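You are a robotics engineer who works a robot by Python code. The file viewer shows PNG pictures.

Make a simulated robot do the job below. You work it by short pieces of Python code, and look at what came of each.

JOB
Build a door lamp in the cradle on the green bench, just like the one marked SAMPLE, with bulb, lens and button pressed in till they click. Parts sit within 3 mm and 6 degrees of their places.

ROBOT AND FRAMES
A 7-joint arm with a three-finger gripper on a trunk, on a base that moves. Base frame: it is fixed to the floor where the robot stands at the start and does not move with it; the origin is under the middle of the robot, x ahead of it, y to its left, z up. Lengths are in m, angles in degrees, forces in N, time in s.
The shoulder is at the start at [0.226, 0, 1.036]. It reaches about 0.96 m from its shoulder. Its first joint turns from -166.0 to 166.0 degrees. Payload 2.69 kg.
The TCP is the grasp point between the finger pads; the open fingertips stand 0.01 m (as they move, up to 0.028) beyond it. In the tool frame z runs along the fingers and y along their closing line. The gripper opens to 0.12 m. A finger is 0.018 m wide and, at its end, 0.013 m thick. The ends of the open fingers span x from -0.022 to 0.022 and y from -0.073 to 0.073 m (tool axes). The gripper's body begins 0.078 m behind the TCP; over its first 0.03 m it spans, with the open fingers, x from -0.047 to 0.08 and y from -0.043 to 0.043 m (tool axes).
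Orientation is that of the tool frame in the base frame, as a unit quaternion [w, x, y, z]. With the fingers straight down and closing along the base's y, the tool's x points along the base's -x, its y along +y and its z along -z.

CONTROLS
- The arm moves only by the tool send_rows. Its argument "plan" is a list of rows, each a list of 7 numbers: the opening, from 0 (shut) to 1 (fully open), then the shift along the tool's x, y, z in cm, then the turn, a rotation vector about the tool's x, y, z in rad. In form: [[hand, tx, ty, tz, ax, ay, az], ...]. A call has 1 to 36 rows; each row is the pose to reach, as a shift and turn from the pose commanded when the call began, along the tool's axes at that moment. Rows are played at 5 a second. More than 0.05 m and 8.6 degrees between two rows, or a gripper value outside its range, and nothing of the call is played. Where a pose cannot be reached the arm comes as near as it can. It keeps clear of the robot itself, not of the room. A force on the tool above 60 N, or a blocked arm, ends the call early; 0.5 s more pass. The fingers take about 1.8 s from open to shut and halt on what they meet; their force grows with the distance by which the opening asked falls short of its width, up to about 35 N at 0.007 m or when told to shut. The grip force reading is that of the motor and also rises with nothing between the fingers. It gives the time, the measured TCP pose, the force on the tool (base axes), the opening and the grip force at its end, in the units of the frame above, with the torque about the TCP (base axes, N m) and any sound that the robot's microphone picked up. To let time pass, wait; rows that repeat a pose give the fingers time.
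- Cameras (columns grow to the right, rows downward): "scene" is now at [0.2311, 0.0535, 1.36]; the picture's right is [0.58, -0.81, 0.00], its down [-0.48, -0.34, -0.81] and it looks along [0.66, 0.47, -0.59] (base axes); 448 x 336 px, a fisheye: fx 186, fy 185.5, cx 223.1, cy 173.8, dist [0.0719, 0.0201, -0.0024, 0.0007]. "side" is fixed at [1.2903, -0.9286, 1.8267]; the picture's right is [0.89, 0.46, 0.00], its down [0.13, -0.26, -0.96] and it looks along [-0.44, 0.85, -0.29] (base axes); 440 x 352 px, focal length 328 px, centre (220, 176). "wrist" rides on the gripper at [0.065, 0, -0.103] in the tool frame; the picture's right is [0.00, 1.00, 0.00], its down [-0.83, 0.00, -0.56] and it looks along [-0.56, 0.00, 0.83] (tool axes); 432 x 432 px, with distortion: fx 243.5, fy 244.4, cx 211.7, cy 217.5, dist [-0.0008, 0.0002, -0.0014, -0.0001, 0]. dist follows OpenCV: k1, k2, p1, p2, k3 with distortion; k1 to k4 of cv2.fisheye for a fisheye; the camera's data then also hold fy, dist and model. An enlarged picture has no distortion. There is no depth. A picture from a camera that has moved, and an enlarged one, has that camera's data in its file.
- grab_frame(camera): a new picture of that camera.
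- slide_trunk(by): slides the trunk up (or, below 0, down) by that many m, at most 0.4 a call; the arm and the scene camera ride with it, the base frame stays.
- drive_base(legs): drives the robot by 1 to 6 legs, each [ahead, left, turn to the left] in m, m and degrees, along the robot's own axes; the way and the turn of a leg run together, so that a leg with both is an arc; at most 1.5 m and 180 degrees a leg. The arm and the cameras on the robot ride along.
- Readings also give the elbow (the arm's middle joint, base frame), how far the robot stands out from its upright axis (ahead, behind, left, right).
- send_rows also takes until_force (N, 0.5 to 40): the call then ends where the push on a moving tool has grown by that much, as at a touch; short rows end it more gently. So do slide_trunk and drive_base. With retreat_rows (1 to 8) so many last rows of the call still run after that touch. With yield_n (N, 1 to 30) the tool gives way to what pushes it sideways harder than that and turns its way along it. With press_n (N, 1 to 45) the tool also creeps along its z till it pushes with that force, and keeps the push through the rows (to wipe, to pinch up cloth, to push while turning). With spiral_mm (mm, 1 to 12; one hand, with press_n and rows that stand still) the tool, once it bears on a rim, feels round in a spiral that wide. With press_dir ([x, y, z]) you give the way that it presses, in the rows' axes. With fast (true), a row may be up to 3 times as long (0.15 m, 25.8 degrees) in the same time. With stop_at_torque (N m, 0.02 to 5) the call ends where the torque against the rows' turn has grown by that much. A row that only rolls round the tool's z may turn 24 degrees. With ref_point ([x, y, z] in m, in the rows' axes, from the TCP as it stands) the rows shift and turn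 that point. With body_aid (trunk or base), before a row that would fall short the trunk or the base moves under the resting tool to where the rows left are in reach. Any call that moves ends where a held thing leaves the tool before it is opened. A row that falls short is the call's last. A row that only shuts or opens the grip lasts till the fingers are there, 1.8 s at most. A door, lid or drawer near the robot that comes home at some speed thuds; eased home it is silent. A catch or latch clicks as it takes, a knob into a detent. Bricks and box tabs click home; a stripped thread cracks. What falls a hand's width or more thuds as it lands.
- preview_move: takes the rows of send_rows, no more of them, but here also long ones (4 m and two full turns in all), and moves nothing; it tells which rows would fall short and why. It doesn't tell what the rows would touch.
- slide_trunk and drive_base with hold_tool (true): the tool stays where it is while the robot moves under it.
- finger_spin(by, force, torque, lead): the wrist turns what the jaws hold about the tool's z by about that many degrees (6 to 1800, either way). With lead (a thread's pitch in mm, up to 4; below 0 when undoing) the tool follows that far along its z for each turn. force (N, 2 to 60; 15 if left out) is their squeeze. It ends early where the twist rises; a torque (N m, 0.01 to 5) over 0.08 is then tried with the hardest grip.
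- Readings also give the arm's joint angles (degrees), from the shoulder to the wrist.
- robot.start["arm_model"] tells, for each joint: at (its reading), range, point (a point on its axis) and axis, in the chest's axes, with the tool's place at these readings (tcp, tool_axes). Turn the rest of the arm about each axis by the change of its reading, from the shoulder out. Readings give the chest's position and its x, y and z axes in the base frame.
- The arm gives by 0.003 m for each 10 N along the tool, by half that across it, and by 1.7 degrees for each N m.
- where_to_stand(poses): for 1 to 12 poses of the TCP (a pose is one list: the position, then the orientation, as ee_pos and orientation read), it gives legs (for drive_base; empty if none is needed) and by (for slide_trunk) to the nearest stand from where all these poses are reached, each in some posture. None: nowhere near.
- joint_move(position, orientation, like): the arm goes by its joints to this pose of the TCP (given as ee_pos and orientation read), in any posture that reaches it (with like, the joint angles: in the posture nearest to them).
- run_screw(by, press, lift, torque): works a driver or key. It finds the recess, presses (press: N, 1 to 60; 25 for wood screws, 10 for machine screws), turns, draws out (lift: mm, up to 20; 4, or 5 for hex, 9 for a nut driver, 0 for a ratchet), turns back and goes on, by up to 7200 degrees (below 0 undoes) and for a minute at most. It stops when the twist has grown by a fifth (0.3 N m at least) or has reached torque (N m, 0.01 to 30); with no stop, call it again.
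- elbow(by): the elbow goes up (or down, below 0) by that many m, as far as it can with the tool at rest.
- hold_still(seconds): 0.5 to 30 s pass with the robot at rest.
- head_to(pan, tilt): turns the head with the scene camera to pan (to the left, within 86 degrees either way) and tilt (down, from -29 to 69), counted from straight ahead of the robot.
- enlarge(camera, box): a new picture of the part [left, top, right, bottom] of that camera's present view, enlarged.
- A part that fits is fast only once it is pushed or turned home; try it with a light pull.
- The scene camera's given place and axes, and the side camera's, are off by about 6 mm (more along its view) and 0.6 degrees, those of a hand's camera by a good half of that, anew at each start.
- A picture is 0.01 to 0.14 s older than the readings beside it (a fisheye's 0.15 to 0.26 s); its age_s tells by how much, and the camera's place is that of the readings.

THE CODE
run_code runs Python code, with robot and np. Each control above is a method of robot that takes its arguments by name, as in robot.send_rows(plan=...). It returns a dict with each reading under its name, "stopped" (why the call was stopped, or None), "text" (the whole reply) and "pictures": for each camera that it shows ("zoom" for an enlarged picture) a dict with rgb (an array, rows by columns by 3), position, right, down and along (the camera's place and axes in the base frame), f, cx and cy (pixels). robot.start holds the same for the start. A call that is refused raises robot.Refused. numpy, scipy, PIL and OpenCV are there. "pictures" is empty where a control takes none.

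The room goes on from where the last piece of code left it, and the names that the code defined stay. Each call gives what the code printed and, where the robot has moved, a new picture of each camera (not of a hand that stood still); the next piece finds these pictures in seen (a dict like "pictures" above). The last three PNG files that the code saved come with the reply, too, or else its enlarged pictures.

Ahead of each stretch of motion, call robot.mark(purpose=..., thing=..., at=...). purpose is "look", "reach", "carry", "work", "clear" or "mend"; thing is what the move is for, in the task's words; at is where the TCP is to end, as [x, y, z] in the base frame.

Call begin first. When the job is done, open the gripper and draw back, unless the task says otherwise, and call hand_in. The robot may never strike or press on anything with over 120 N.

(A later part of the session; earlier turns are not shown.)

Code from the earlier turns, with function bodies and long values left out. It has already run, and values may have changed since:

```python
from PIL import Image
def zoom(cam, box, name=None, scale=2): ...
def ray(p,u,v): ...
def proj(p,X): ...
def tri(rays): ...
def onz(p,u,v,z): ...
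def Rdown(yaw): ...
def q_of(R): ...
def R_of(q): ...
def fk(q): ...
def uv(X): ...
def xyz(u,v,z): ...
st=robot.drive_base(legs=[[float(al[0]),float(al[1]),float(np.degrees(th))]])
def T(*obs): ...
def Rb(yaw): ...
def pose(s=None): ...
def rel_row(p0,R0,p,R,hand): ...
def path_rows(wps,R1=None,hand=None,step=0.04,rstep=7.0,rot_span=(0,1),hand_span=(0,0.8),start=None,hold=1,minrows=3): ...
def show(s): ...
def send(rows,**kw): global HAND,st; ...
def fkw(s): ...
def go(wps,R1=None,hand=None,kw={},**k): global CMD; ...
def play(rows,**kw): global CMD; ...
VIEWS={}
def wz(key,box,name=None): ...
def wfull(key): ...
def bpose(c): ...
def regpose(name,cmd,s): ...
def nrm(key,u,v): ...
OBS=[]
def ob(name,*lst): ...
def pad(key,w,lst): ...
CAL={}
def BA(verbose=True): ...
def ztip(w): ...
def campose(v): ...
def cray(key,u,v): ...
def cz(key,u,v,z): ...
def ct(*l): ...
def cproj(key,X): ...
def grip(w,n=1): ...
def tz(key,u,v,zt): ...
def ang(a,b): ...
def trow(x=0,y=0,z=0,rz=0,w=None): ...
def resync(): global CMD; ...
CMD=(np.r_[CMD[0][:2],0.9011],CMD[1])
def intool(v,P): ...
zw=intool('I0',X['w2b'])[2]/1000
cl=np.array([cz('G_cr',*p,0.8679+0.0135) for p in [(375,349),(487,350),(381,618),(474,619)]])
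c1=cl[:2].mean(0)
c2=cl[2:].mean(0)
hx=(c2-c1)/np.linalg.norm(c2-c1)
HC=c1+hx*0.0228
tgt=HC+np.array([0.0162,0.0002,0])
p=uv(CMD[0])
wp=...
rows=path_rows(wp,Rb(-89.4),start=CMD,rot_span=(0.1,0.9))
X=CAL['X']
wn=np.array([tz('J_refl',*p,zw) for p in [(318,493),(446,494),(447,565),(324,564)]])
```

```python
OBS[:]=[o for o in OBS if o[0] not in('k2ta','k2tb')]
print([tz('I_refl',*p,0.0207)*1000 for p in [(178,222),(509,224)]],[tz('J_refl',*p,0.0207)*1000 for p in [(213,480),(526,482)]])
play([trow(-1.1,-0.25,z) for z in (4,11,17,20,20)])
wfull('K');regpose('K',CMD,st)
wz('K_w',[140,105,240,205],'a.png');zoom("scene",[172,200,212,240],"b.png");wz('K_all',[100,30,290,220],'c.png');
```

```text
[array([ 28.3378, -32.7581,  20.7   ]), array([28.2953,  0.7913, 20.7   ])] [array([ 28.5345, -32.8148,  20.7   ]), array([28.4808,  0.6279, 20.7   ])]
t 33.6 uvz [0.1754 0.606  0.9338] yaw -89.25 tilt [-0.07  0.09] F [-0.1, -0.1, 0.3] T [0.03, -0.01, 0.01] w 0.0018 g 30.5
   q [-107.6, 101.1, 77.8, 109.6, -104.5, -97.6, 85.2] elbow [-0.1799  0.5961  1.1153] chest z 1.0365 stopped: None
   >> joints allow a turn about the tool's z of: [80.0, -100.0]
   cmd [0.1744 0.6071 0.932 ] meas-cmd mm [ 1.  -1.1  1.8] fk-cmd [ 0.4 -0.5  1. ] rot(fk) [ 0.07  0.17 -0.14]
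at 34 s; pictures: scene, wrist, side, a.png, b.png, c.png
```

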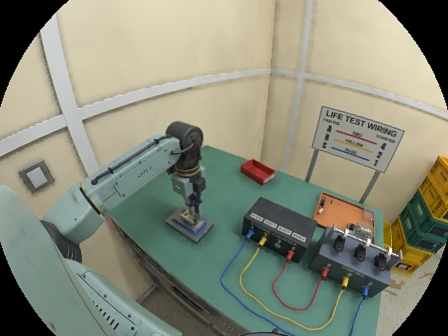

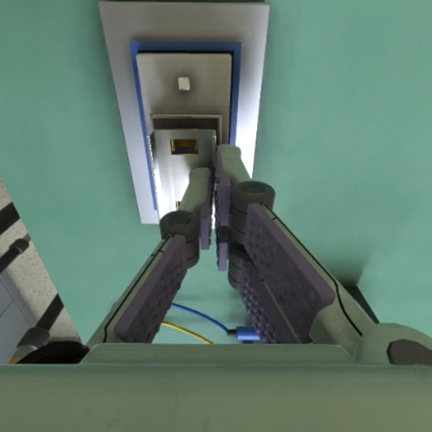

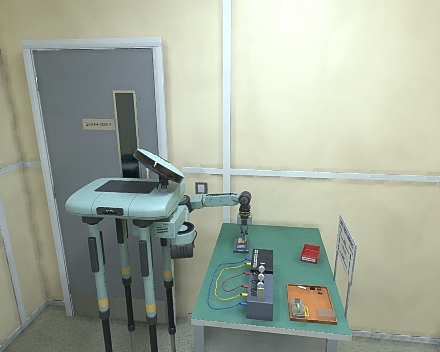

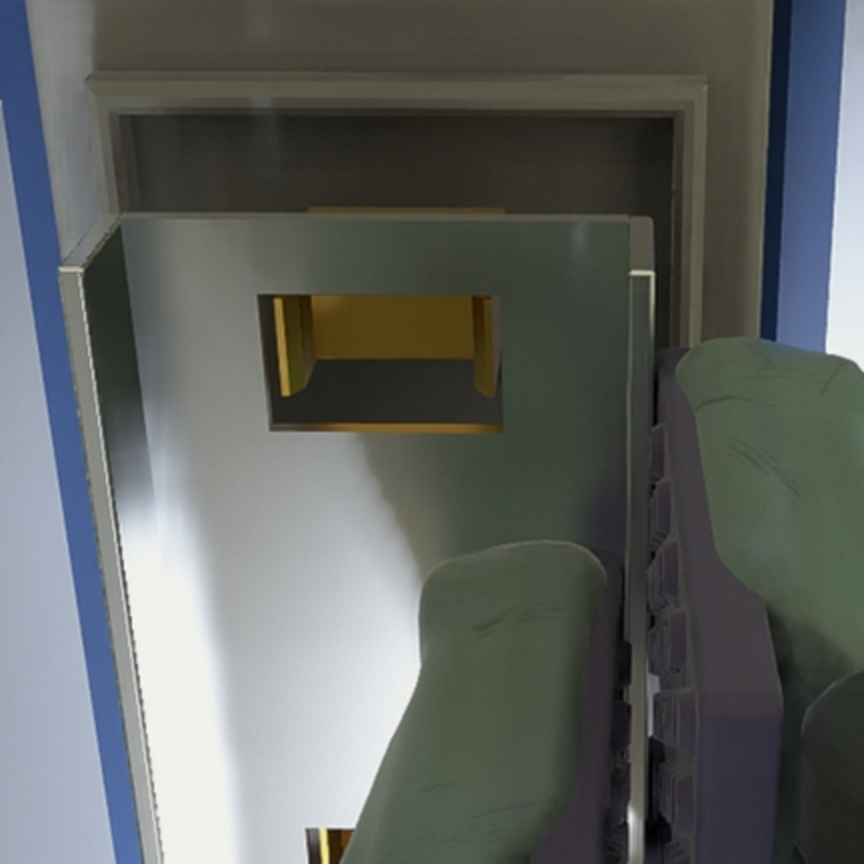

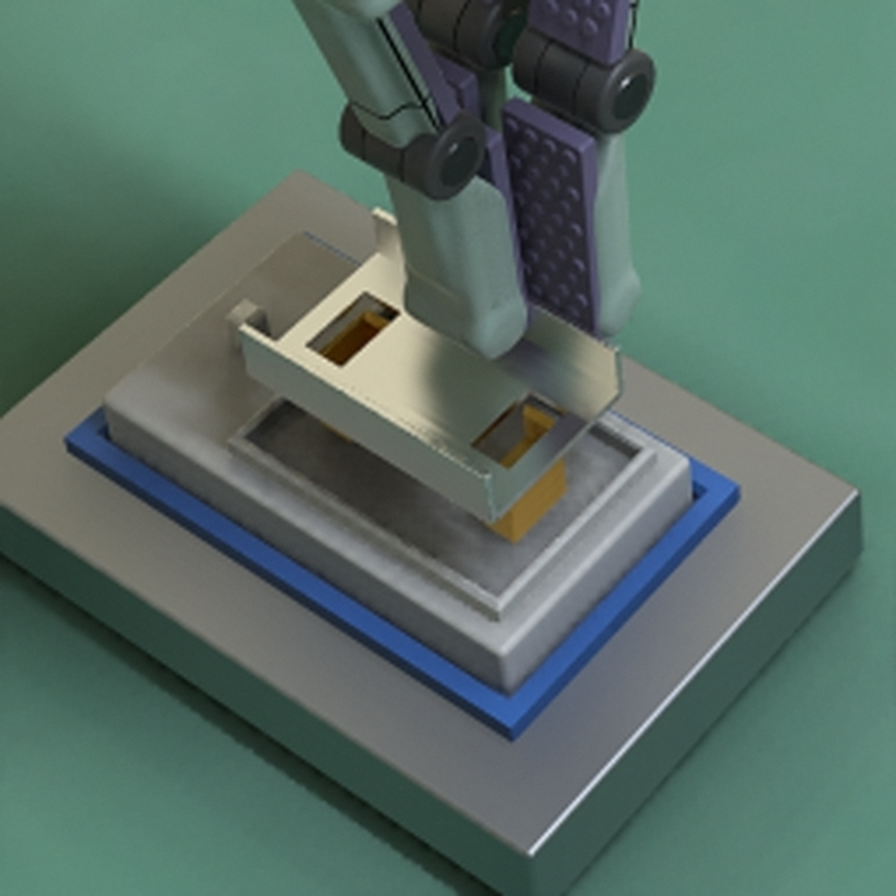

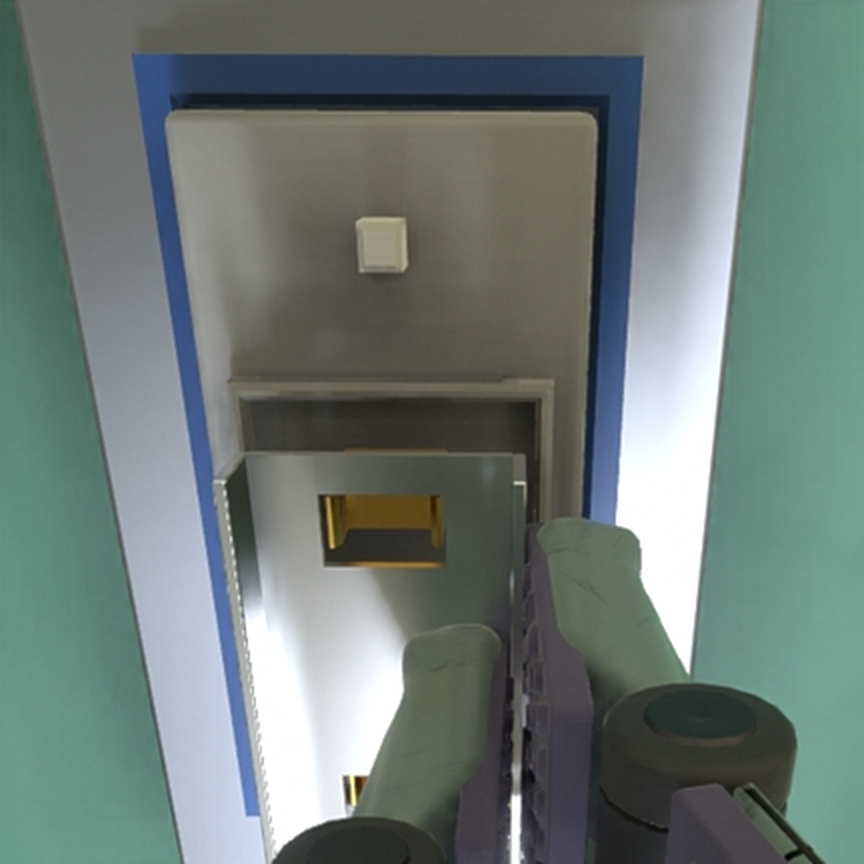

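```python
ob('cr_g',('K_all',644,57));ob('cr_h',('K_all',132,54));ob('k2tc',('K_w',496,396));ob('k2td',('K_w',282,395))
ob('k2ba',('K_w',505,209),('J_w',531,206));ob('k2bb',('K_w',309,207),('J_w',317,204))
BA(False);X=CAL['X']
for k in ('k2tc','k2td','k2ba','k2bb','cr_g','cr_h','cr_a','cr_b'): print(k,X[k],intool('K',X[k]))
print(np.array([tz('K_w',*p,zw) for p in [(257,294),(501,295),(503,433),(269,431),(306,829)]])*1000)
print(tz('K_w',320,830,0.0425)*1000)
```

```text
tc [ 0.062  -0.0013 -0.0994] +- [0.0003 0.0003 0.0008] drot [-0.259  -0.0249 -0.1018] +- [0.1057 0.1126 0.0935] rms 0.41865963512878357
zt {'A': 0.0198, 'B': 0.026, 'C': 0.0266, 'H': 0.0282, 'Z': 0.0099} [0.0456 0.0002 0.0019]
A [-0.14  0.31  0.1 ] [-0.02  0.02 -0.02]
B [ 0.14  0.06 -0.11] [ 0.01 -0.04  0.01]
C [ 0.17 -0.19 -0.09] [-0.01 -0.02  0.01]
E [-0.22  0.06 -0.02] [-0.02 -0.01  0.01]
F [ 0.16  0.08 -0.05] [ 0.01 -0.01 -0.  ]
G [0.16 0.09 0.04] [ 0.01 -0.   -0.01]
G2 [-0.25 -0.22  0.02] [0.   0.01 0.02]
H [-0.19  0.2  -0.06] [ 0.01  0.01 -0.  ]
I0 [ 0.04 -0.41  0.23] [ 0.   -0.01 -0.01]
J [ 0.02 -0.02 -0.  ] [ 0.   -0.   -0.02]
K [0.12 0.   0.  ] [-0.  0.  0.]
Z [-0.02 -0.   -0.06] [-0.    0.04  0.01]
k2tc [0.1652 0.6232 0.8982] [16.535  -9.3552 34.5037]
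k2td [0.1515 0.6231 0.8983] [ 16.5573 -23.0592  34.4002]
k2ba [0.1645 0.6281 0.8708] [21.4093 -9.9749 61.926 ]
k2bb [0.151  0.6294 0.8766] [ 22.8655 -23.5368  56.1574]
cr_g [0.1887 0.6737 0.8707] [66.6747 14.719  62.008 ]
cr_h [0.1278 0.673  0.8705] [ 66.7074 -46.1663  62.309 ]
cr_a [0.1901 0.5667 0.8699] [-40.3266  14.8064  62.6826]
cr_b [0.1289 0.5661 0.8699] [-40.225  -46.3877  62.7352]
[[ 23.9882 -23.6267  31.1698]
 [ 23.9974  -8.6128  31.1698]
 [ 15.2552  -8.7228  31.1698]
 [ 15.3155 -23.6588  31.1698]
 [-14.0138 -23.614   31.1698]]
[-20.6984 -24.4658  42.5   ]
at 34 s; pictures: none, as the robot has not moved
```

```python
OBS[:]=[o for o in OBS if o[0] not in('k2ba','k2bb')]
s=play([trow(0.4,0,z) for z in (0.7,2,3.5,6,10,14,17,18.5,19.5,20.5,21.3,21.3)],until_force=2.5)
if s['stopped']: resync()
wfull('L');regpose('L',CMD,st)
wz('L_w',[130,105,250,225],'a.png');zoom("scene",[172,200,212,240],"b.png");
```

```text
t 34.6 uvz [0.1754 0.6056 0.9336] yaw -89.25 tilt [0.03 0.16] F [0.7, 0.3, -0.3] T [-0.01, 0.02, -0.01] w 0.0018 g 30.9
   q [-107.7, 101.0, 77.7, 109.5, -104.5, -97.7, 85.3] elbow [-0.184   0.5985  1.1108] chest z 1.0365 stopped: stopped in row 2: the force on the tool changed by as much as was asked; the commanded pose now lies on the row's line, as far along as the tool got
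   >> joints allow a turn about the tool's z of: [80.0, -100.0]
   >> stopped in row 2: the force on the tool changed by as much as was asked; the commanded pose now lies on the row's line, as far along as the tool got
   cmd [0.1744 0.6075 0.9107] meas-cmd mm [ 1.  -1.9 22.9] fk-cmd [-0.2 -0.  22.6] rot(fk) [ 0.03  0.1  -0.22]
resync [0.1744 0.6075 0.9335]
at 35 s; pictures: scene, wrist, side, a.png, b.png
```

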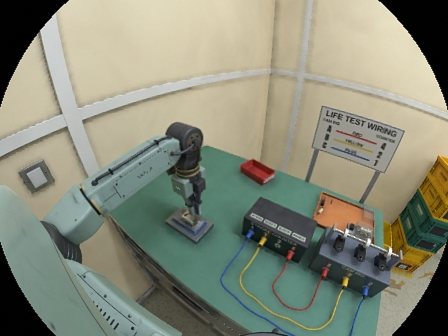

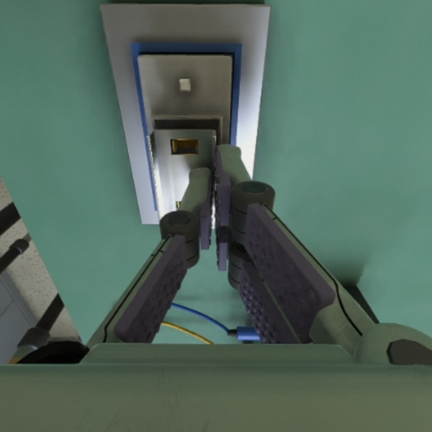

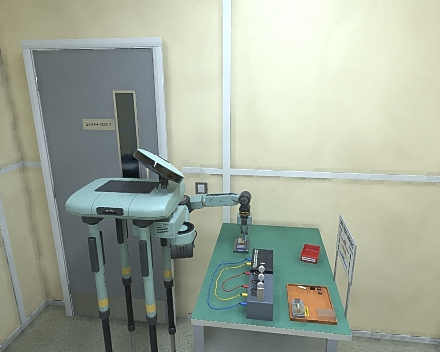

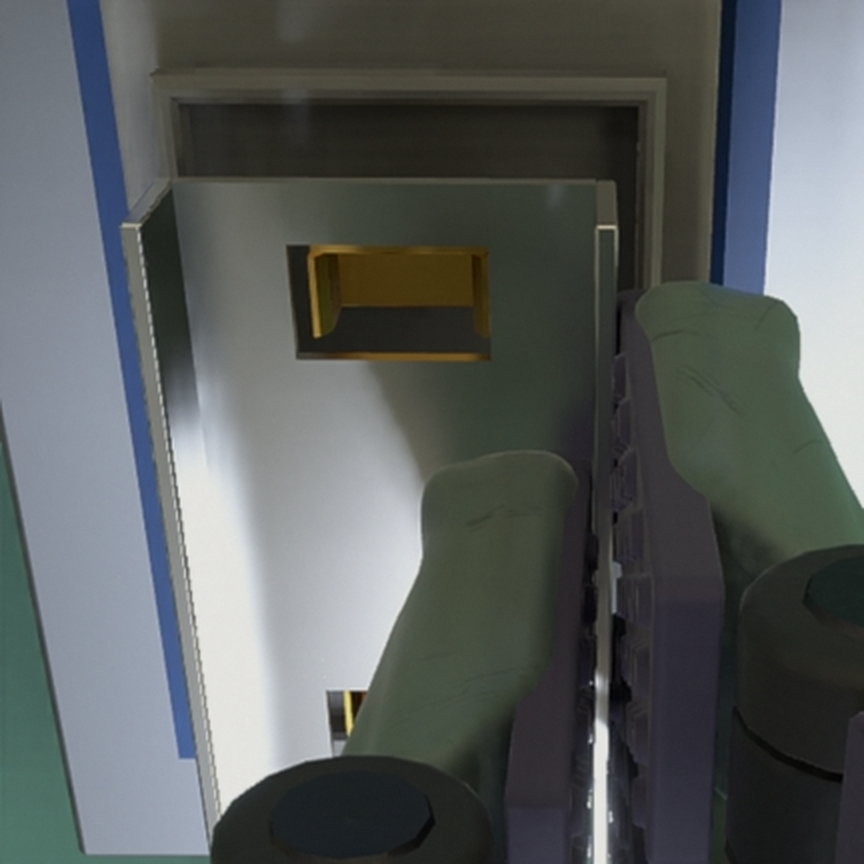

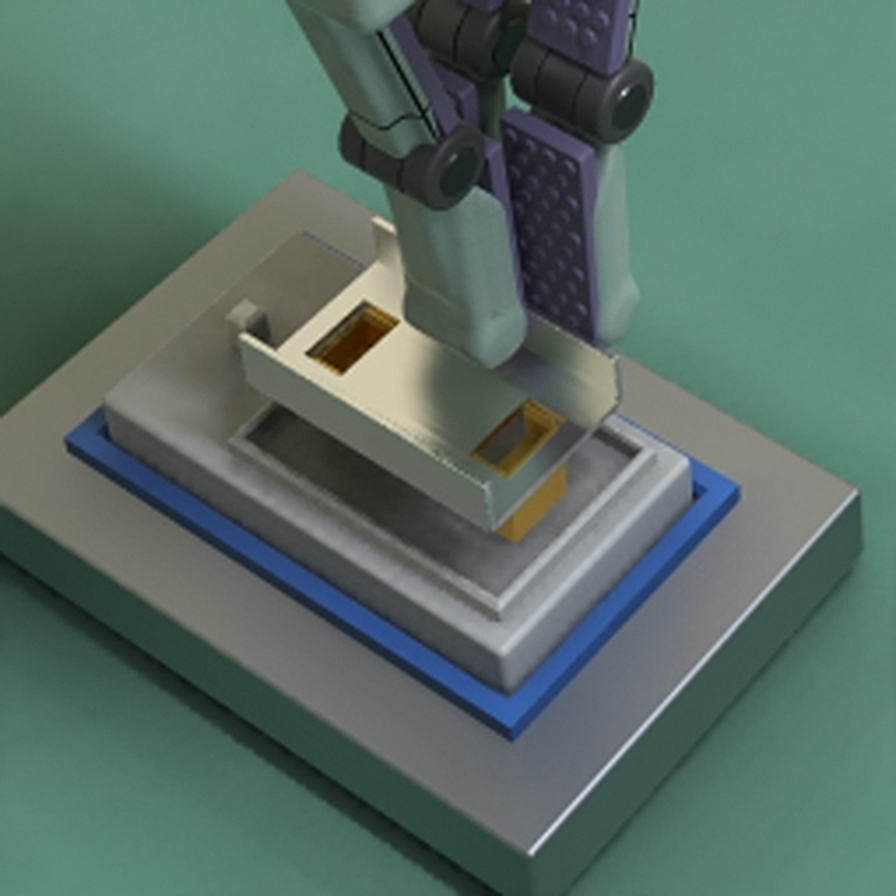

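```python
print(np.array([tz('L_w',*p,zw) for p in [(286,244),(490,247),(491,361),(296,359),(326,690)]])*1000)
print(np.array([tz('L_w',*p,0.0327) for p in [(314,338),(490,337),(308,252),(344,692),(347,738)]])*1000)
wz('L_w2',[160,125,210,175],'a.png');
```

```text
[[ 24.058  -23.6249  31.1698]
 [ 23.9087  -8.5692  31.1698]
 [ 15.2375  -8.7265  31.1698]
 [ 15.3241 -23.6627  31.1698]
 [-13.9403 -23.6848  31.1698]]
[[ 16.4468 -22.3909  32.7   ]
 [ 16.5898  -8.8396  32.7   ]
 [ 23.0265 -22.2933  32.7   ]
 [-15.0239 -22.3963  32.7   ]
 [-19.7265 -22.4766  32.7   ]]
at 35 s; pictures: a.png
```

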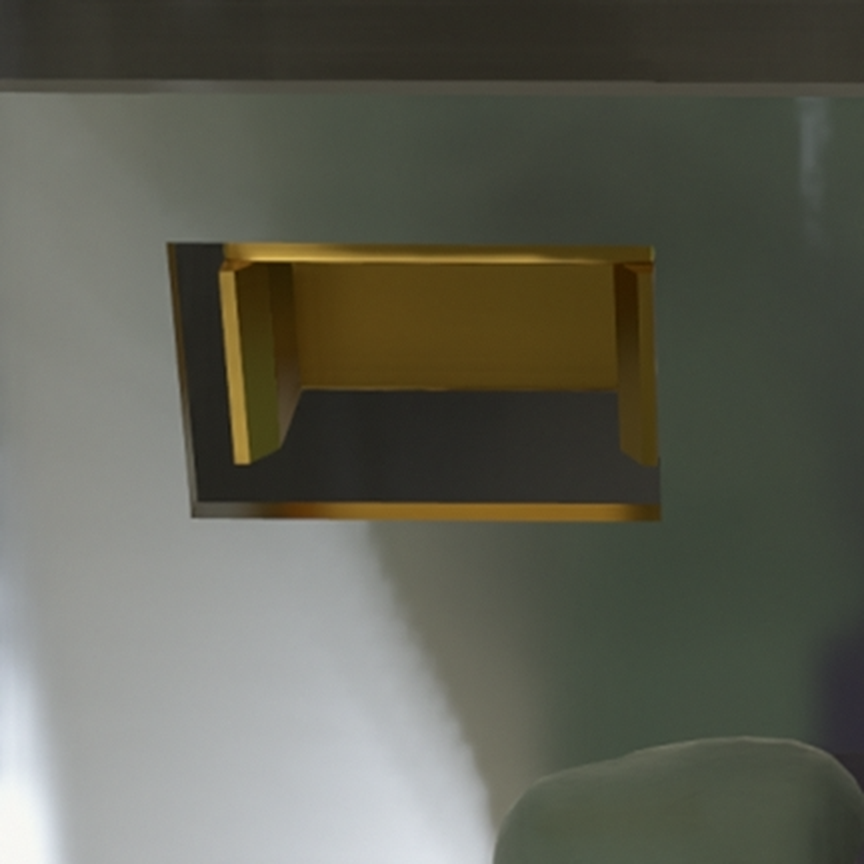

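```python
CMD=(np.r_[CMD[0][:2],0.9308],CMD[1])
s=play([trow(0.5,0.55,z) for z in (0,0.5,1.5,3,6,10,14,16,17.5,18.5,19.5,20,20)],until_force=2.5)
if s['stopped']: resync()
wfull('M');regpose('M',CMD,st)
wz('M_w',[130,105,250,225],'a.png');zoom("scene",[172,200,212,240],"b.png");
```

```text
t 37.3 uvz [0.1755 0.607  0.9168] yaw -89.25 tilt [0.03 0.16] F [0.3, 0.4, 1.8] T [-0.03, -0.02, 0.02] w 0.0018 g 31.1
   q [-107.7, 99.4, 79.3, 110.4, -102.5, -96.7, 85.0] elbow [-0.1818  0.5995  1.1024] chest z 1.0365 stopped: None
   >> joints allow a turn about the tool's z of: [80.0, -130.0]
   cmd [0.1749 0.608  0.9108] meas-cmd mm [ 0.6 -1.1  6. ] fk-cmd [-0.3 -0.2  3.8] rot(fk) [ 0.1   0.13 -0.18]
at 37 s; pictures: scene, wrist, side, a.png, b.png
```

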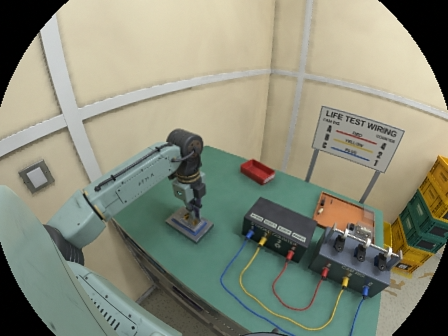

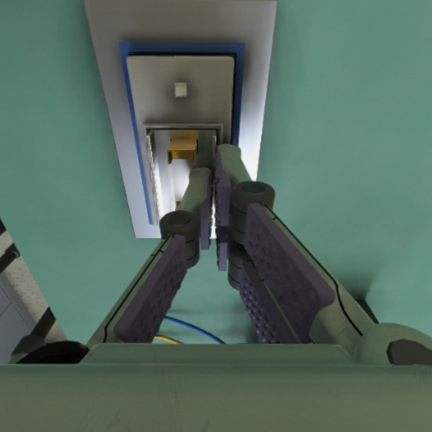

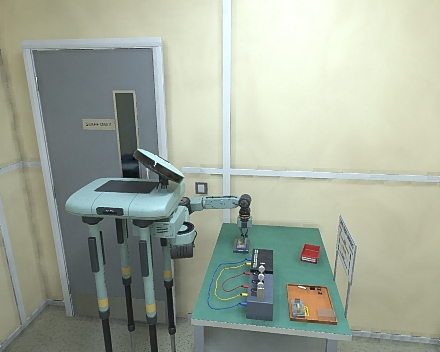

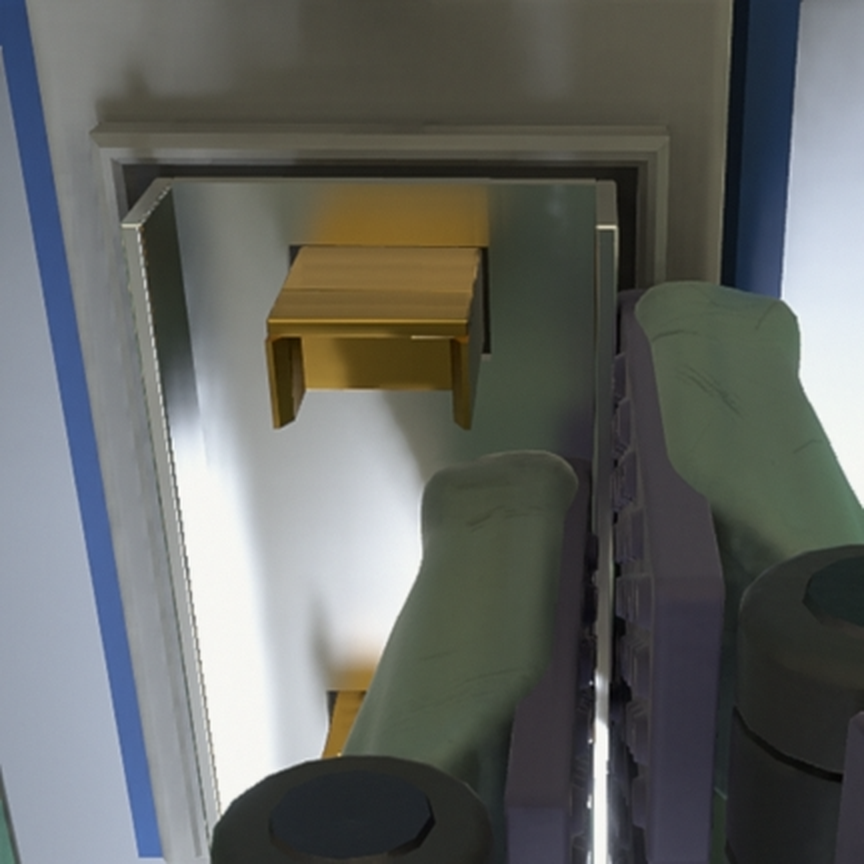

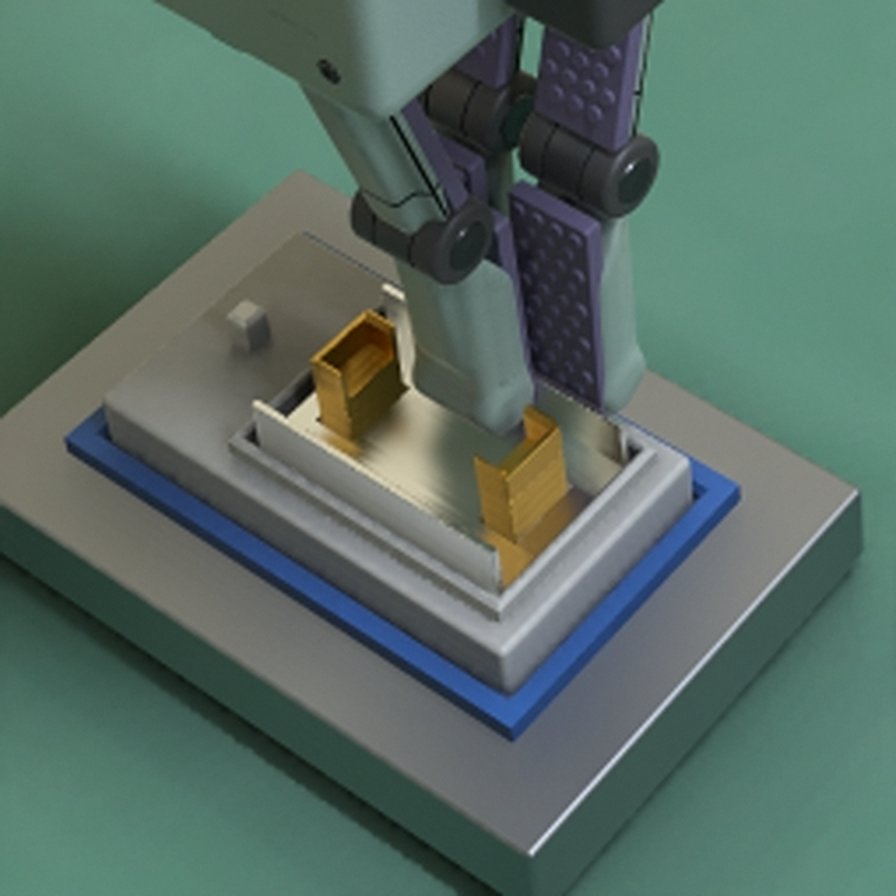

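```python
CMD=(np.r_[CMD[0][:2],0.9135],CMD[1])
robot.mark(purpose="clear",thing="reflector",at=list(map(float,xyz(0.175,0.608,0.96))))
grip(0.017)
wfull('N');regpose('N',CMD,st);wz('N_all',[90,30,320,260],'a.png');zoom("scene",[172,200,212,240],"b.png")
Image.fromarray(VIEWS['I_bulb']['rgb']).resize((864,864),Image.LANCZOS).save('c.png')
BA(False);X=CAL['X']
zf=X['s1'][2];print(zf,X['t_nli'],X['t_fli'],X['t_nl'])
for key,pts in (('H_bulb',[(231,90),(123,302),(763,474),(646,654)]),('A_bulb',[(481,430),(436,381),(290,594),(249,546)])):
    e=[cz(key,*p,zf+0.0055) for p in pts]
    a=(e[0]+e[1])/2;b=(e[2]+e[3])/2;print(np.linalg.norm(e[0]-e[1]),np.linalg.norm(e[2]-e[3]),a,b,(a+b)/2,np.linalg.norm(a-b),ang(a,b))
e=[cz('H_bulb',*p,zf+0.0055) for p in [(318,157),(209,357),(686,420),(567,601),(136,172)]];a=(e[0]+e[1])/2;b=(e[2]+e[3])/2
print('glass',np.linalg.norm(e[0]-e[1]),np.linalg.norm(e[2]-e[3]),(a+b)/2,np.linalg.norm(a-b),ang(a,b),'tip',np.linalg.norm(e[4]-(a+b)/2))
print('wall foot',cz('H_bulb',205,2,zf),cz('H_bulb',862,147,zf),'top',cz('H_bulb',375,2,X['t_nli'][2]),cz('H_bulb',862,108,X['t_nli'][2]))
print('button foot',cz('H_but',250,305,zf),cz('H_but',155,579,zf))
for h,a in (((375,294),(822,641)),((752,345),(757,745)),((627,636),(686,720)),((268,590),(746,613))): print(ct(('H_but',*h),('A_hous',*a)))
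```

```text
t 38.1 uvz [0.1761 0.6071 0.9157] yaw -89.25 tilt [0. 0.] F [-0.1, 0.5, -0.2] T [0.0, 0.0, 0.0] w 0.0166 g 0.1
   q [-107.7, 99.3, 79.3, 110.5, -102.4, -96.6, 85.0] elbow [-0.1825  0.5965  1.1013] chest z 1.0365 stopped: None
   >> mean force: [0.33, -0.13, 0.71]
   >> joints allow a turn about the tool's z of: [80.0, -130.0]
   cmd [0.1749 0.608  0.9135] meas-cmd mm [ 1.2 -0.9  2.2] fk-cmd [ 0.1 -0.6  0.6] rot(fk) [-0.01  0.13 -0.09]
tc [ 0.062  -0.0013 -0.0994] +- [0.0003 0.0003 0.0008] drot [-0.2594 -0.0251 -0.1016] +- [0.1057 0.1126 0.0935] rms 0.4197981365991082
zt {'A': 0.0198, 'B': 0.026, 'C': 0.0266, 'H': 0.0282, 'Z': 0.0099} [0.0456 0.0002 0.0019]
A [-0.14  0.31  0.1 ] [-0.02  0.02 -0.02]
B [ 0.14  0.06 -0.11] [ 0.01 -0.04  0.01]
C [ 0.17 -0.19 -0.09] [-0.01 -0.02  0.01]
E [-0.22  0.06 -0.02] [-0.02 -0.01  0.01]
F [ 0.16  0.08 -0.05] [ 0.01 -0.01 -0.  ]
G [0.16 0.09 0.04] [ 0.01 -0.   -0.01]
G2 [-0.26 -0.22  0.02] [0.   0.01 0.02]
H [-0.19  0.2  -0.06] [ 0.01  0.01 -0.  ]
I0 [ 0.04 -0.41  0.23] [ 0.   -0.01 -0.01]
J [ 0.01 -0.03 -0.01] [ 0.   -0.   -0.02]
K [0.13 0.01 0.01] [-0.    0.01  0.  ]
Z [-0.02 -0.   -0.06] [-0.    0.04  0.01]
0.8540869892613389 [0.4085 0.2679 0.8636] [0.5895 0.2689 0.8636] [0.4046 0.2719 0.8636]
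0.010407655511189481 0.01016960295567351 [0.4584 0.2591 0.8596] [0.4938 0.248  0.8596] [0.4761 0.2535 0.8596] 0.03717072159816956 -17.448302686003057
0.011400616672360525 0.011484264526016837 [0.4586 0.2591 0.8596] [0.4941 0.2482 0.8596] [0.4763 0.2537 0.8596] 0.03714760080455509 -17.06756174014207
glass 0.010117093264567762 0.010164853182590725 [0.4761 0.2535 0.8596] 0.025602516891664744 -17.48101247897137 tip 0.021127934390457234
wall foot [0.4583 0.2681 0.8541] [0.4966 0.2685 0.8541] top [0.4658 0.2682 0.8636] [0.4926 0.2685 0.8636]
button foot [0.5125 0.2617 0.8541] [0.5133 0.248  0.8541]
(array([0.5133, 0.2618, 0.8675]), [0.0003, 0.0003])
(array([0.5347, 0.2632, 0.8673]), [0.0002, 0.0002])
(array([0.5347, 0.2495, 0.8689]), [0.0002, 0.0002])
(array([0.514 , 0.2481, 0.8679]), [0.0003, 0.0003])
at 38 s; pictures: scene, wrist, side, a.png, b.png, c.png
```

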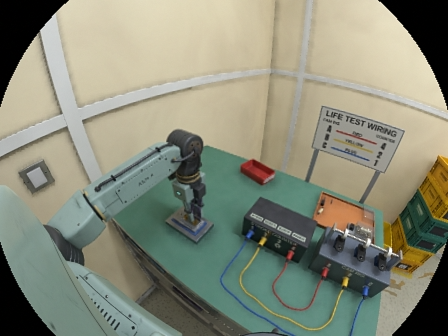

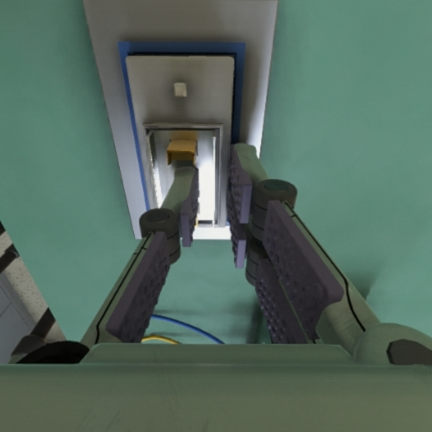

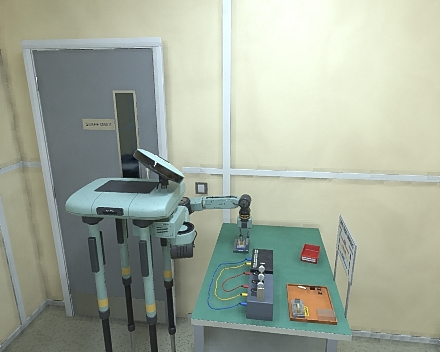

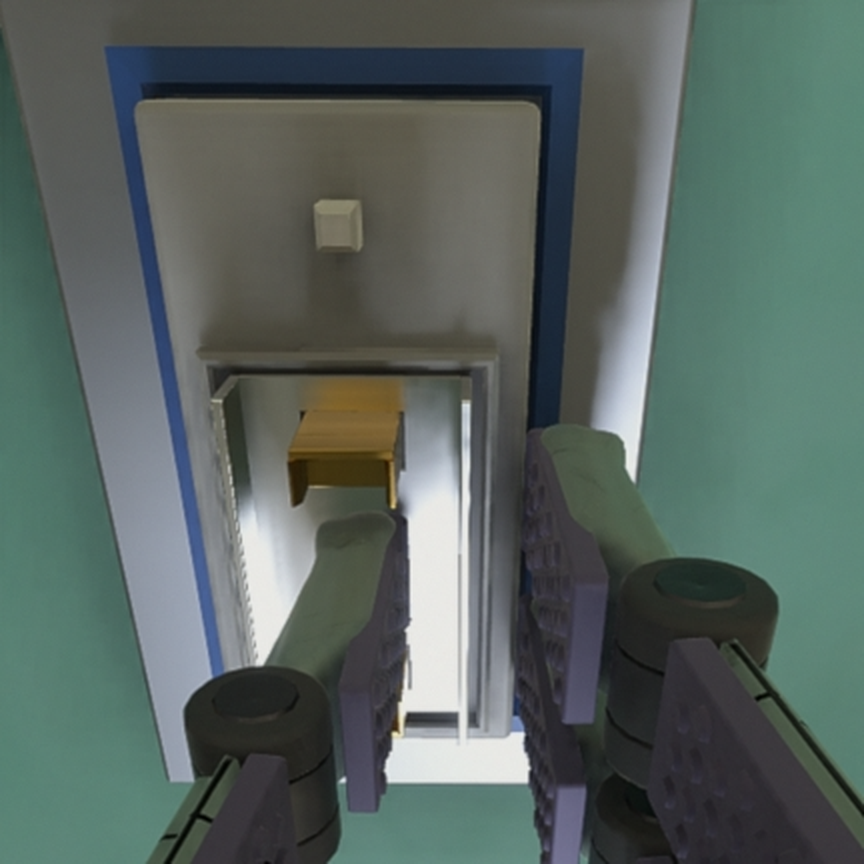

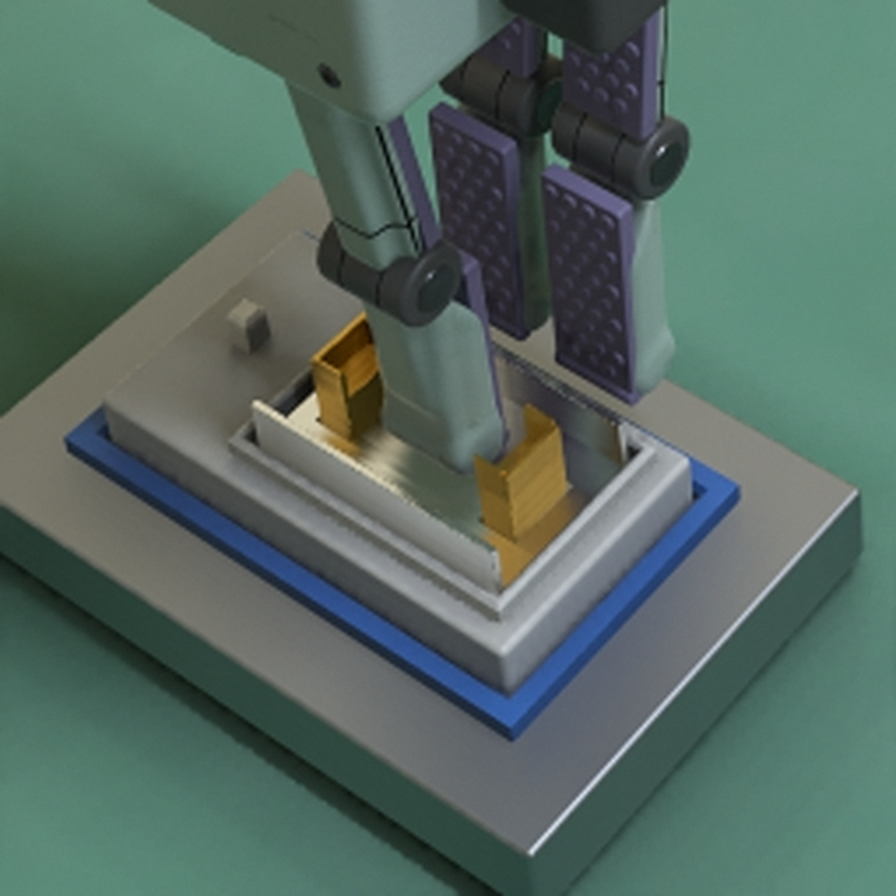

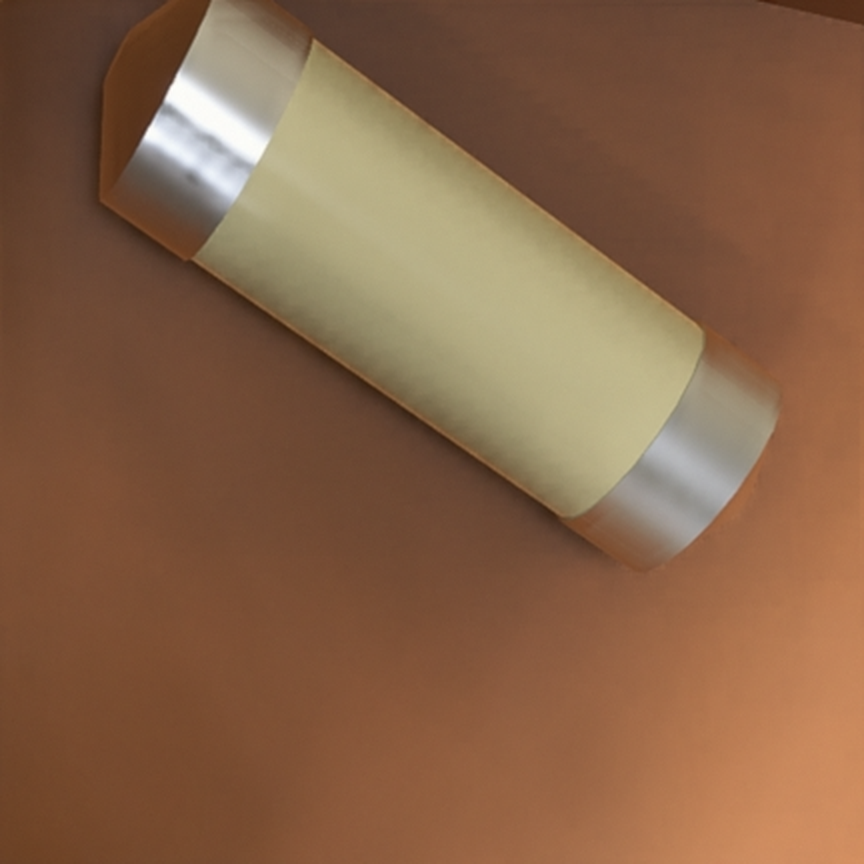

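```python
BC=np.array([0.4761,0.2535,0]);a_=np.radians(-17.45);bs=np.array([np.cos(a_),np.sin(a_),0]);bt=np.array([-np.sin(a_),np.cos(a_),0])
g=BC+0.019*bs-0.001*bt;print(g)
robot.mark(purpose="reach",thing="bulb",at=list(map(float,xyz(g[0],g[1],0.8847))))
p=uv(CMD[0])
wp=[xyz(p[0],p[1],0.945),xyz(0.195,0.592,0.99),xyz(0.28,0.52,1.02),xyz(0.40,0.39,1.015),xyz(0.478,0.275,0.96),xyz(g[0],g[1],0.903)]
rows=path_rows(wp,Rb(-197.45),hand=0.0135/0.12,start=CMD,rot_span=(0.08,0.93),hand_span=(0.3,0.34),rstep=8.2);print(len(rows),robot.preview_move(plan=rows)['text'])
play(rows)
wfull('O');regpose('O',CMD,st)
wz('O_b',[120,100,300,280],'a.png');zoom("side",[285,255,335,305],"b.png");zoom("scene",[305,180,345,220],"c.png");
```

```text
[0.4939 0.2468 0.    ]
21 every row is in reach
t 42.7 uvz [0.4952 0.246  0.9045] yaw -197.44 tilt [0.14 0.07] F [-0.5, 0.1, 0.2] T [0.02, -0.02, 0.0] w 0.014 g 0.2
   q [-37.9, 97.7, 84.0, 76.1, -95.9, -97.6, 158.6] elbow [0.1932 0.4439 1.0905] chest z 1.0366 stopped: None
   >> joints allow a turn about the tool's z of: [10.0, -340.0]
   cmd [0.4939 0.2468 0.903 ] meas-cmd mm [ 1.2 -0.8  1.5] fk-cmd [0.1 0.2 0.8] rot(fk) [0.17 0.1  0.06]
at 43 s; pictures: scene, wrist, side, a.png, b.png, c.png
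```

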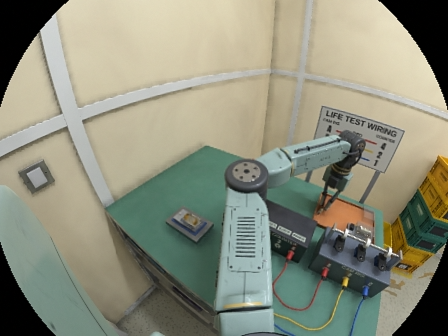

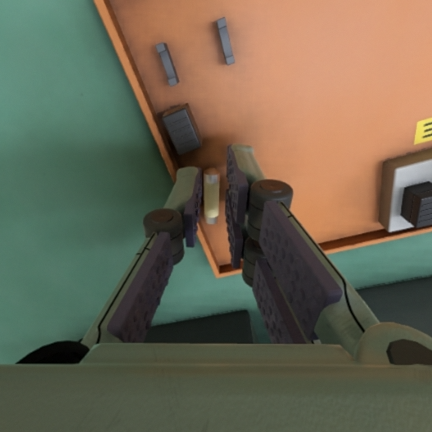

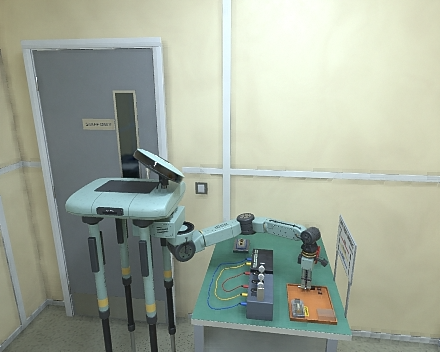

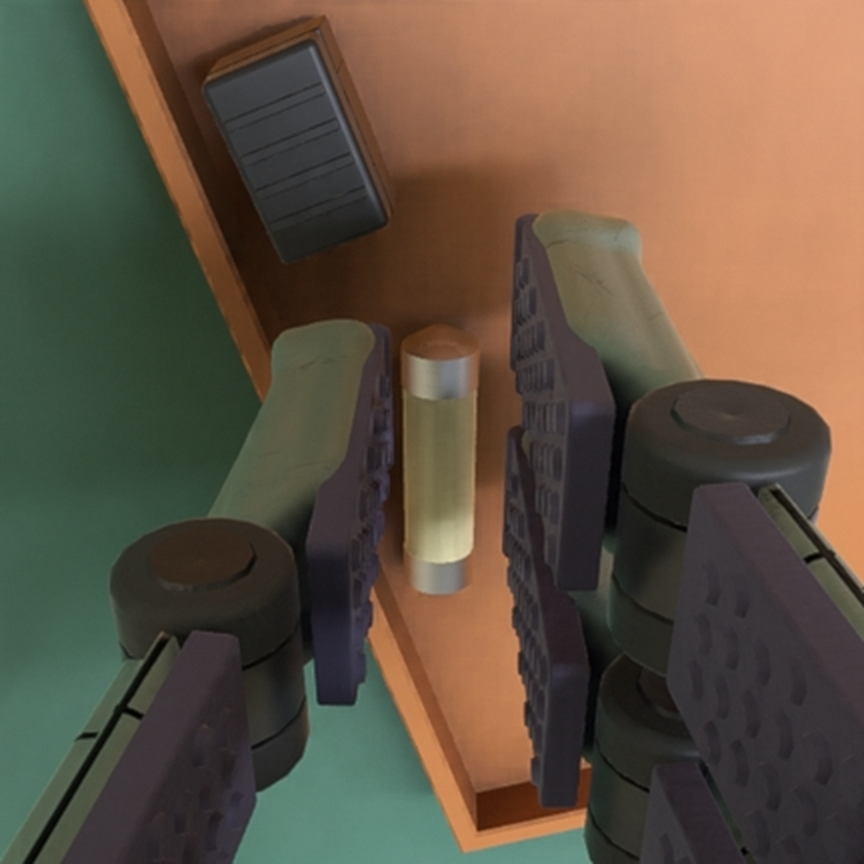

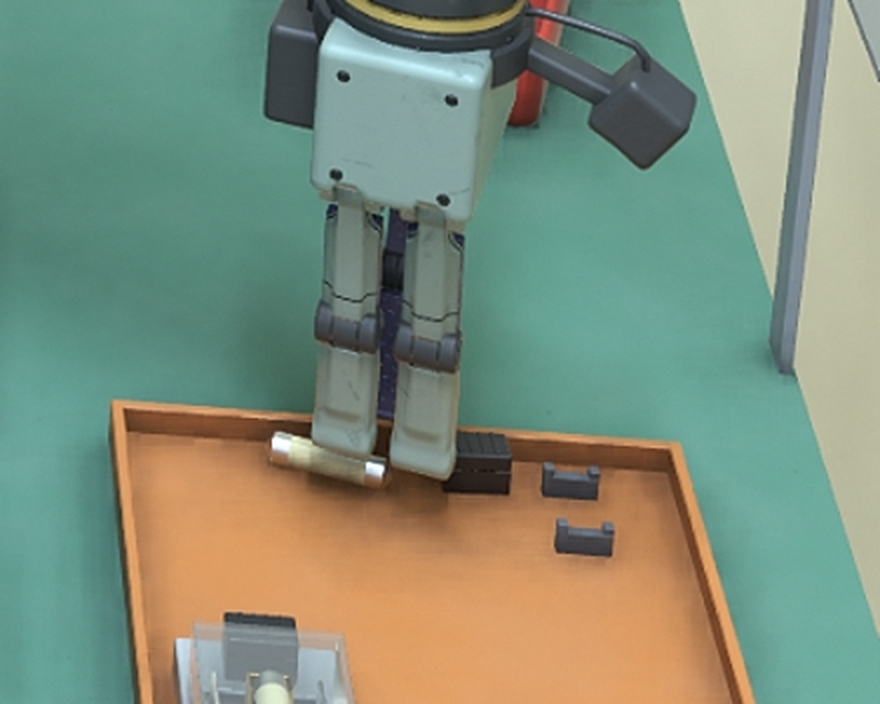

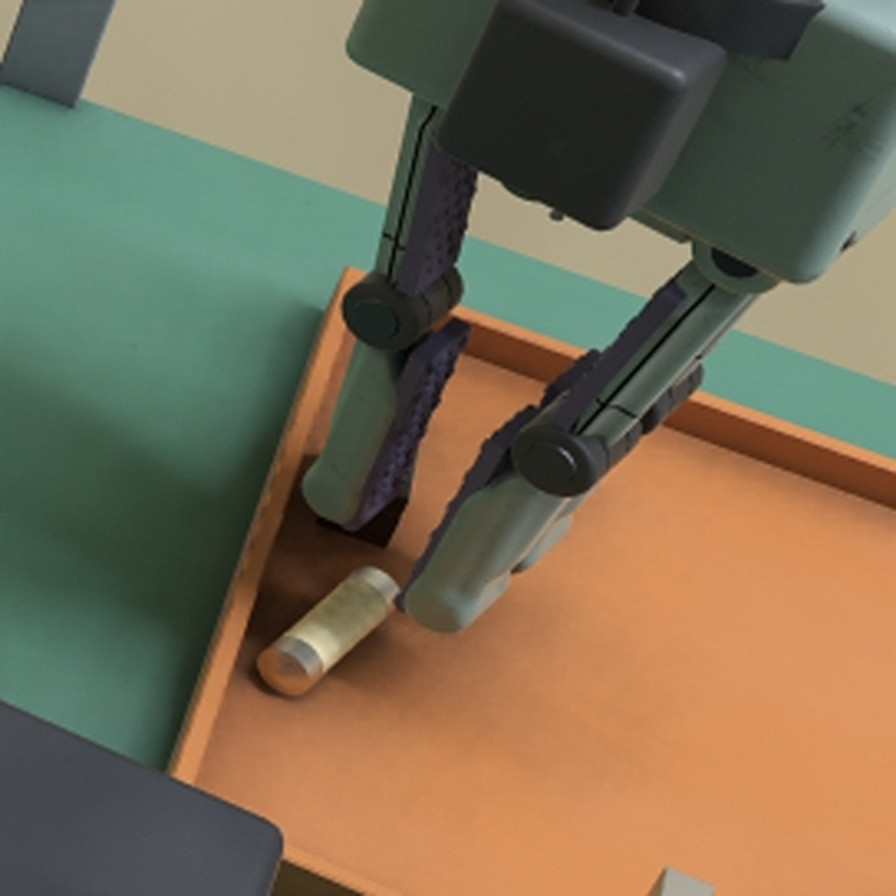

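```python
ob('t_nl',('O_b',466,854));ob('t_nli',('O_b',478,831));ob('butB',('O_b',326,15))
pad('O_b',0.0137,[((517,218),.022,1,0),((509,362),.004,1,0),((507,431),-.004,1,0),((502,552),-.022,1,0),((391,329),.009,-1,0),((394,463),-.009,-1,0)])
BA(False);X=CAL['X'];zf=X['s1'][2];print(zf)
for n,p,z in [('capL',(401,385),zf+.0052),('capR',(479,386),zf+.0052),('farL',(408,565),zf+.0052),('farR',(471,566),zf+.0052),('glass near top',(440,400),zf+.0103),('glass far top',(440,563),zf+.0103),('wall',(117,0),X['t_nli'][2]),('wall',(270,358),X['t_nli'][2]),('wall',(478,831),X['t_nli'][2]),('but',(284,265),zf+.0135),('but',(392,222),zf+.0135)]:
    print(n,intool('O',cz('O_b',*p,z)))
print('thumb',tz('O_b',391,329,0.028)*1000,tz('O_b',272,350,0.023)*1000,'finger',tz('O_b',507,431,0.028)*1000)
```

```text
tc [ 0.062  -0.0013 -0.0993] +- [0.0003 0.0003 0.0007] drot [-0.2741 -0.0563 -0.1138] +- [0.1033 0.1074 0.092 ] rms 0.4209810777372706
zt {'A': 0.0198, 'B': 0.0259, 'C': 0.0266, 'H': 0.0281, 'O': 0.0279, 'Z': 0.0099} [0.0456 0.0001 0.002 ]
A [-0.17  0.31  0.04] [-0.02  0.02 -0.03]
B [ 0.12  0.01 -0.17] [ 0.02 -0.03  0.01]
C [ 0.18 -0.27 -0.1 ] [-0.01 -0.02  0.01]
E [-0.24  0.05 -0.02] [-0.02 -0.01  0.01]
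F [ 0.16  0.08 -0.04] [ 0.01 -0.01 -0.  ]
G [0.17 0.1  0.04] [ 0.01 -0.   -0.01]
G2 [-0.26 -0.22  0.02] [-0.    0.01  0.02]
H [-0.12  0.18 -0.07] [ 0.    0.01 -0.  ]
I0 [ 0.1  -0.44  0.23] [-0.   -0.01 -0.01]
J [ 0.03 -0.03 -0.02] [ 0.   -0.   -0.01]
K [0.14 0.01 0.01] [-0.01  0.    0.  ]
O [-0.07  0.17  0.15] [ 0.   -0.02  0.02]
Z [-0.04  0.   -0.07] [-0.    0.05  0.  ]
0.8541452903643598
capL [-6.0956 -6.4737 44.3555]
capR [-6.1806  4.0294 44.3358]
farL [-35.3477  -5.8563  44.3271]
farR [-35.4647   3.5092  44.3095]
glass near top [-5.795  -1.2152 39.246 ]
glass far top [-31.5163  -1.1072  39.2218]
wall [ 41.5252 -36.633   40.4561]
wall [ -0.4872 -23.19    40.3917]
wall [-87.3659   5.6105  40.2569]
but [ 13.4266 -19.9182  36.0989]
but [18.6702 -6.9231 36.0794]
thumb [ 8.755  -6.9356 28.    ] [  8.2677 -20.1588  23.    ] finger [-4.4275  6.9887 28.    ]
at 43 s; pictures: none, as the robot has not moved
```

```python
s=play([trow(0.3,-0.15,z) for z in (3,7,10.5,13.5,16,18,19.1,19.1)],until_force=3)
wfull('P0');regpose('P0',CMD,st);wz('P0_b',[120,110,300,290],'a.png')
if s['stopped']: resync()
else:
    play([trow(0,-0.6,0,w=0.003)]*4)
    wfull('P');regpose('P',CMD,st);wz('P_b',[150,140,280,270],'b.png')
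zoom("scene",[305,185,345,225],"c.png");
```

```text
t 44.4 uvz [0.4943 0.2458 0.8857] yaw -197.44 tilt [0.14 0.07] F [0.2, 0.2, -0.9] T [0.0, 0.01, -0.01] w 0.014 g 0.0
   q [-38.2, 96.6, 85.5, 77.0, -95.3, -95.7, 158.2] elbow [0.1952 0.4451 1.081 ] chest z 1.0378 stopped: None
   >> joints allow a turn about the tool's z of: [10.0, -340.0]
   cmd [0.4943 0.2469 0.8839] meas-cmd mm [ 0.1 -1.1  1.8] fk-cmd [-0.1 -0.8  0.6] rot(fk) [ 0.09  0.19 -0.  ]
t 45.8 uvz [0.4946 0.2473 0.885 ] yaw -197.44 tilt [0.14 0.07] F [0.0, -0.2, 0.2] T [-0.01, -0.03, 0.01] w 0.0104 g 25.4
   q [-38.1, 96.5, 85.5, 76.8, -95.3, -95.8, 158.4] elbow [0.1952 0.4451 1.081 ] chest z 1.0378 stopped: None
   >> mean force: [-0.09, -0.09, -0.25]
   >> joints allow a turn about the tool's z of: [10.0, -340.0]
   cmd [0.4944 0.2475 0.8839] meas-cmd mm [ 0.2 -0.2  1.1] fk-cmd [-0.1 -1.4 -0.1] rot(fk) [0.02 0.05 0.1 ]
at 46 s; pictures: scene, wrist, side, a.png, b.png, c.png
```

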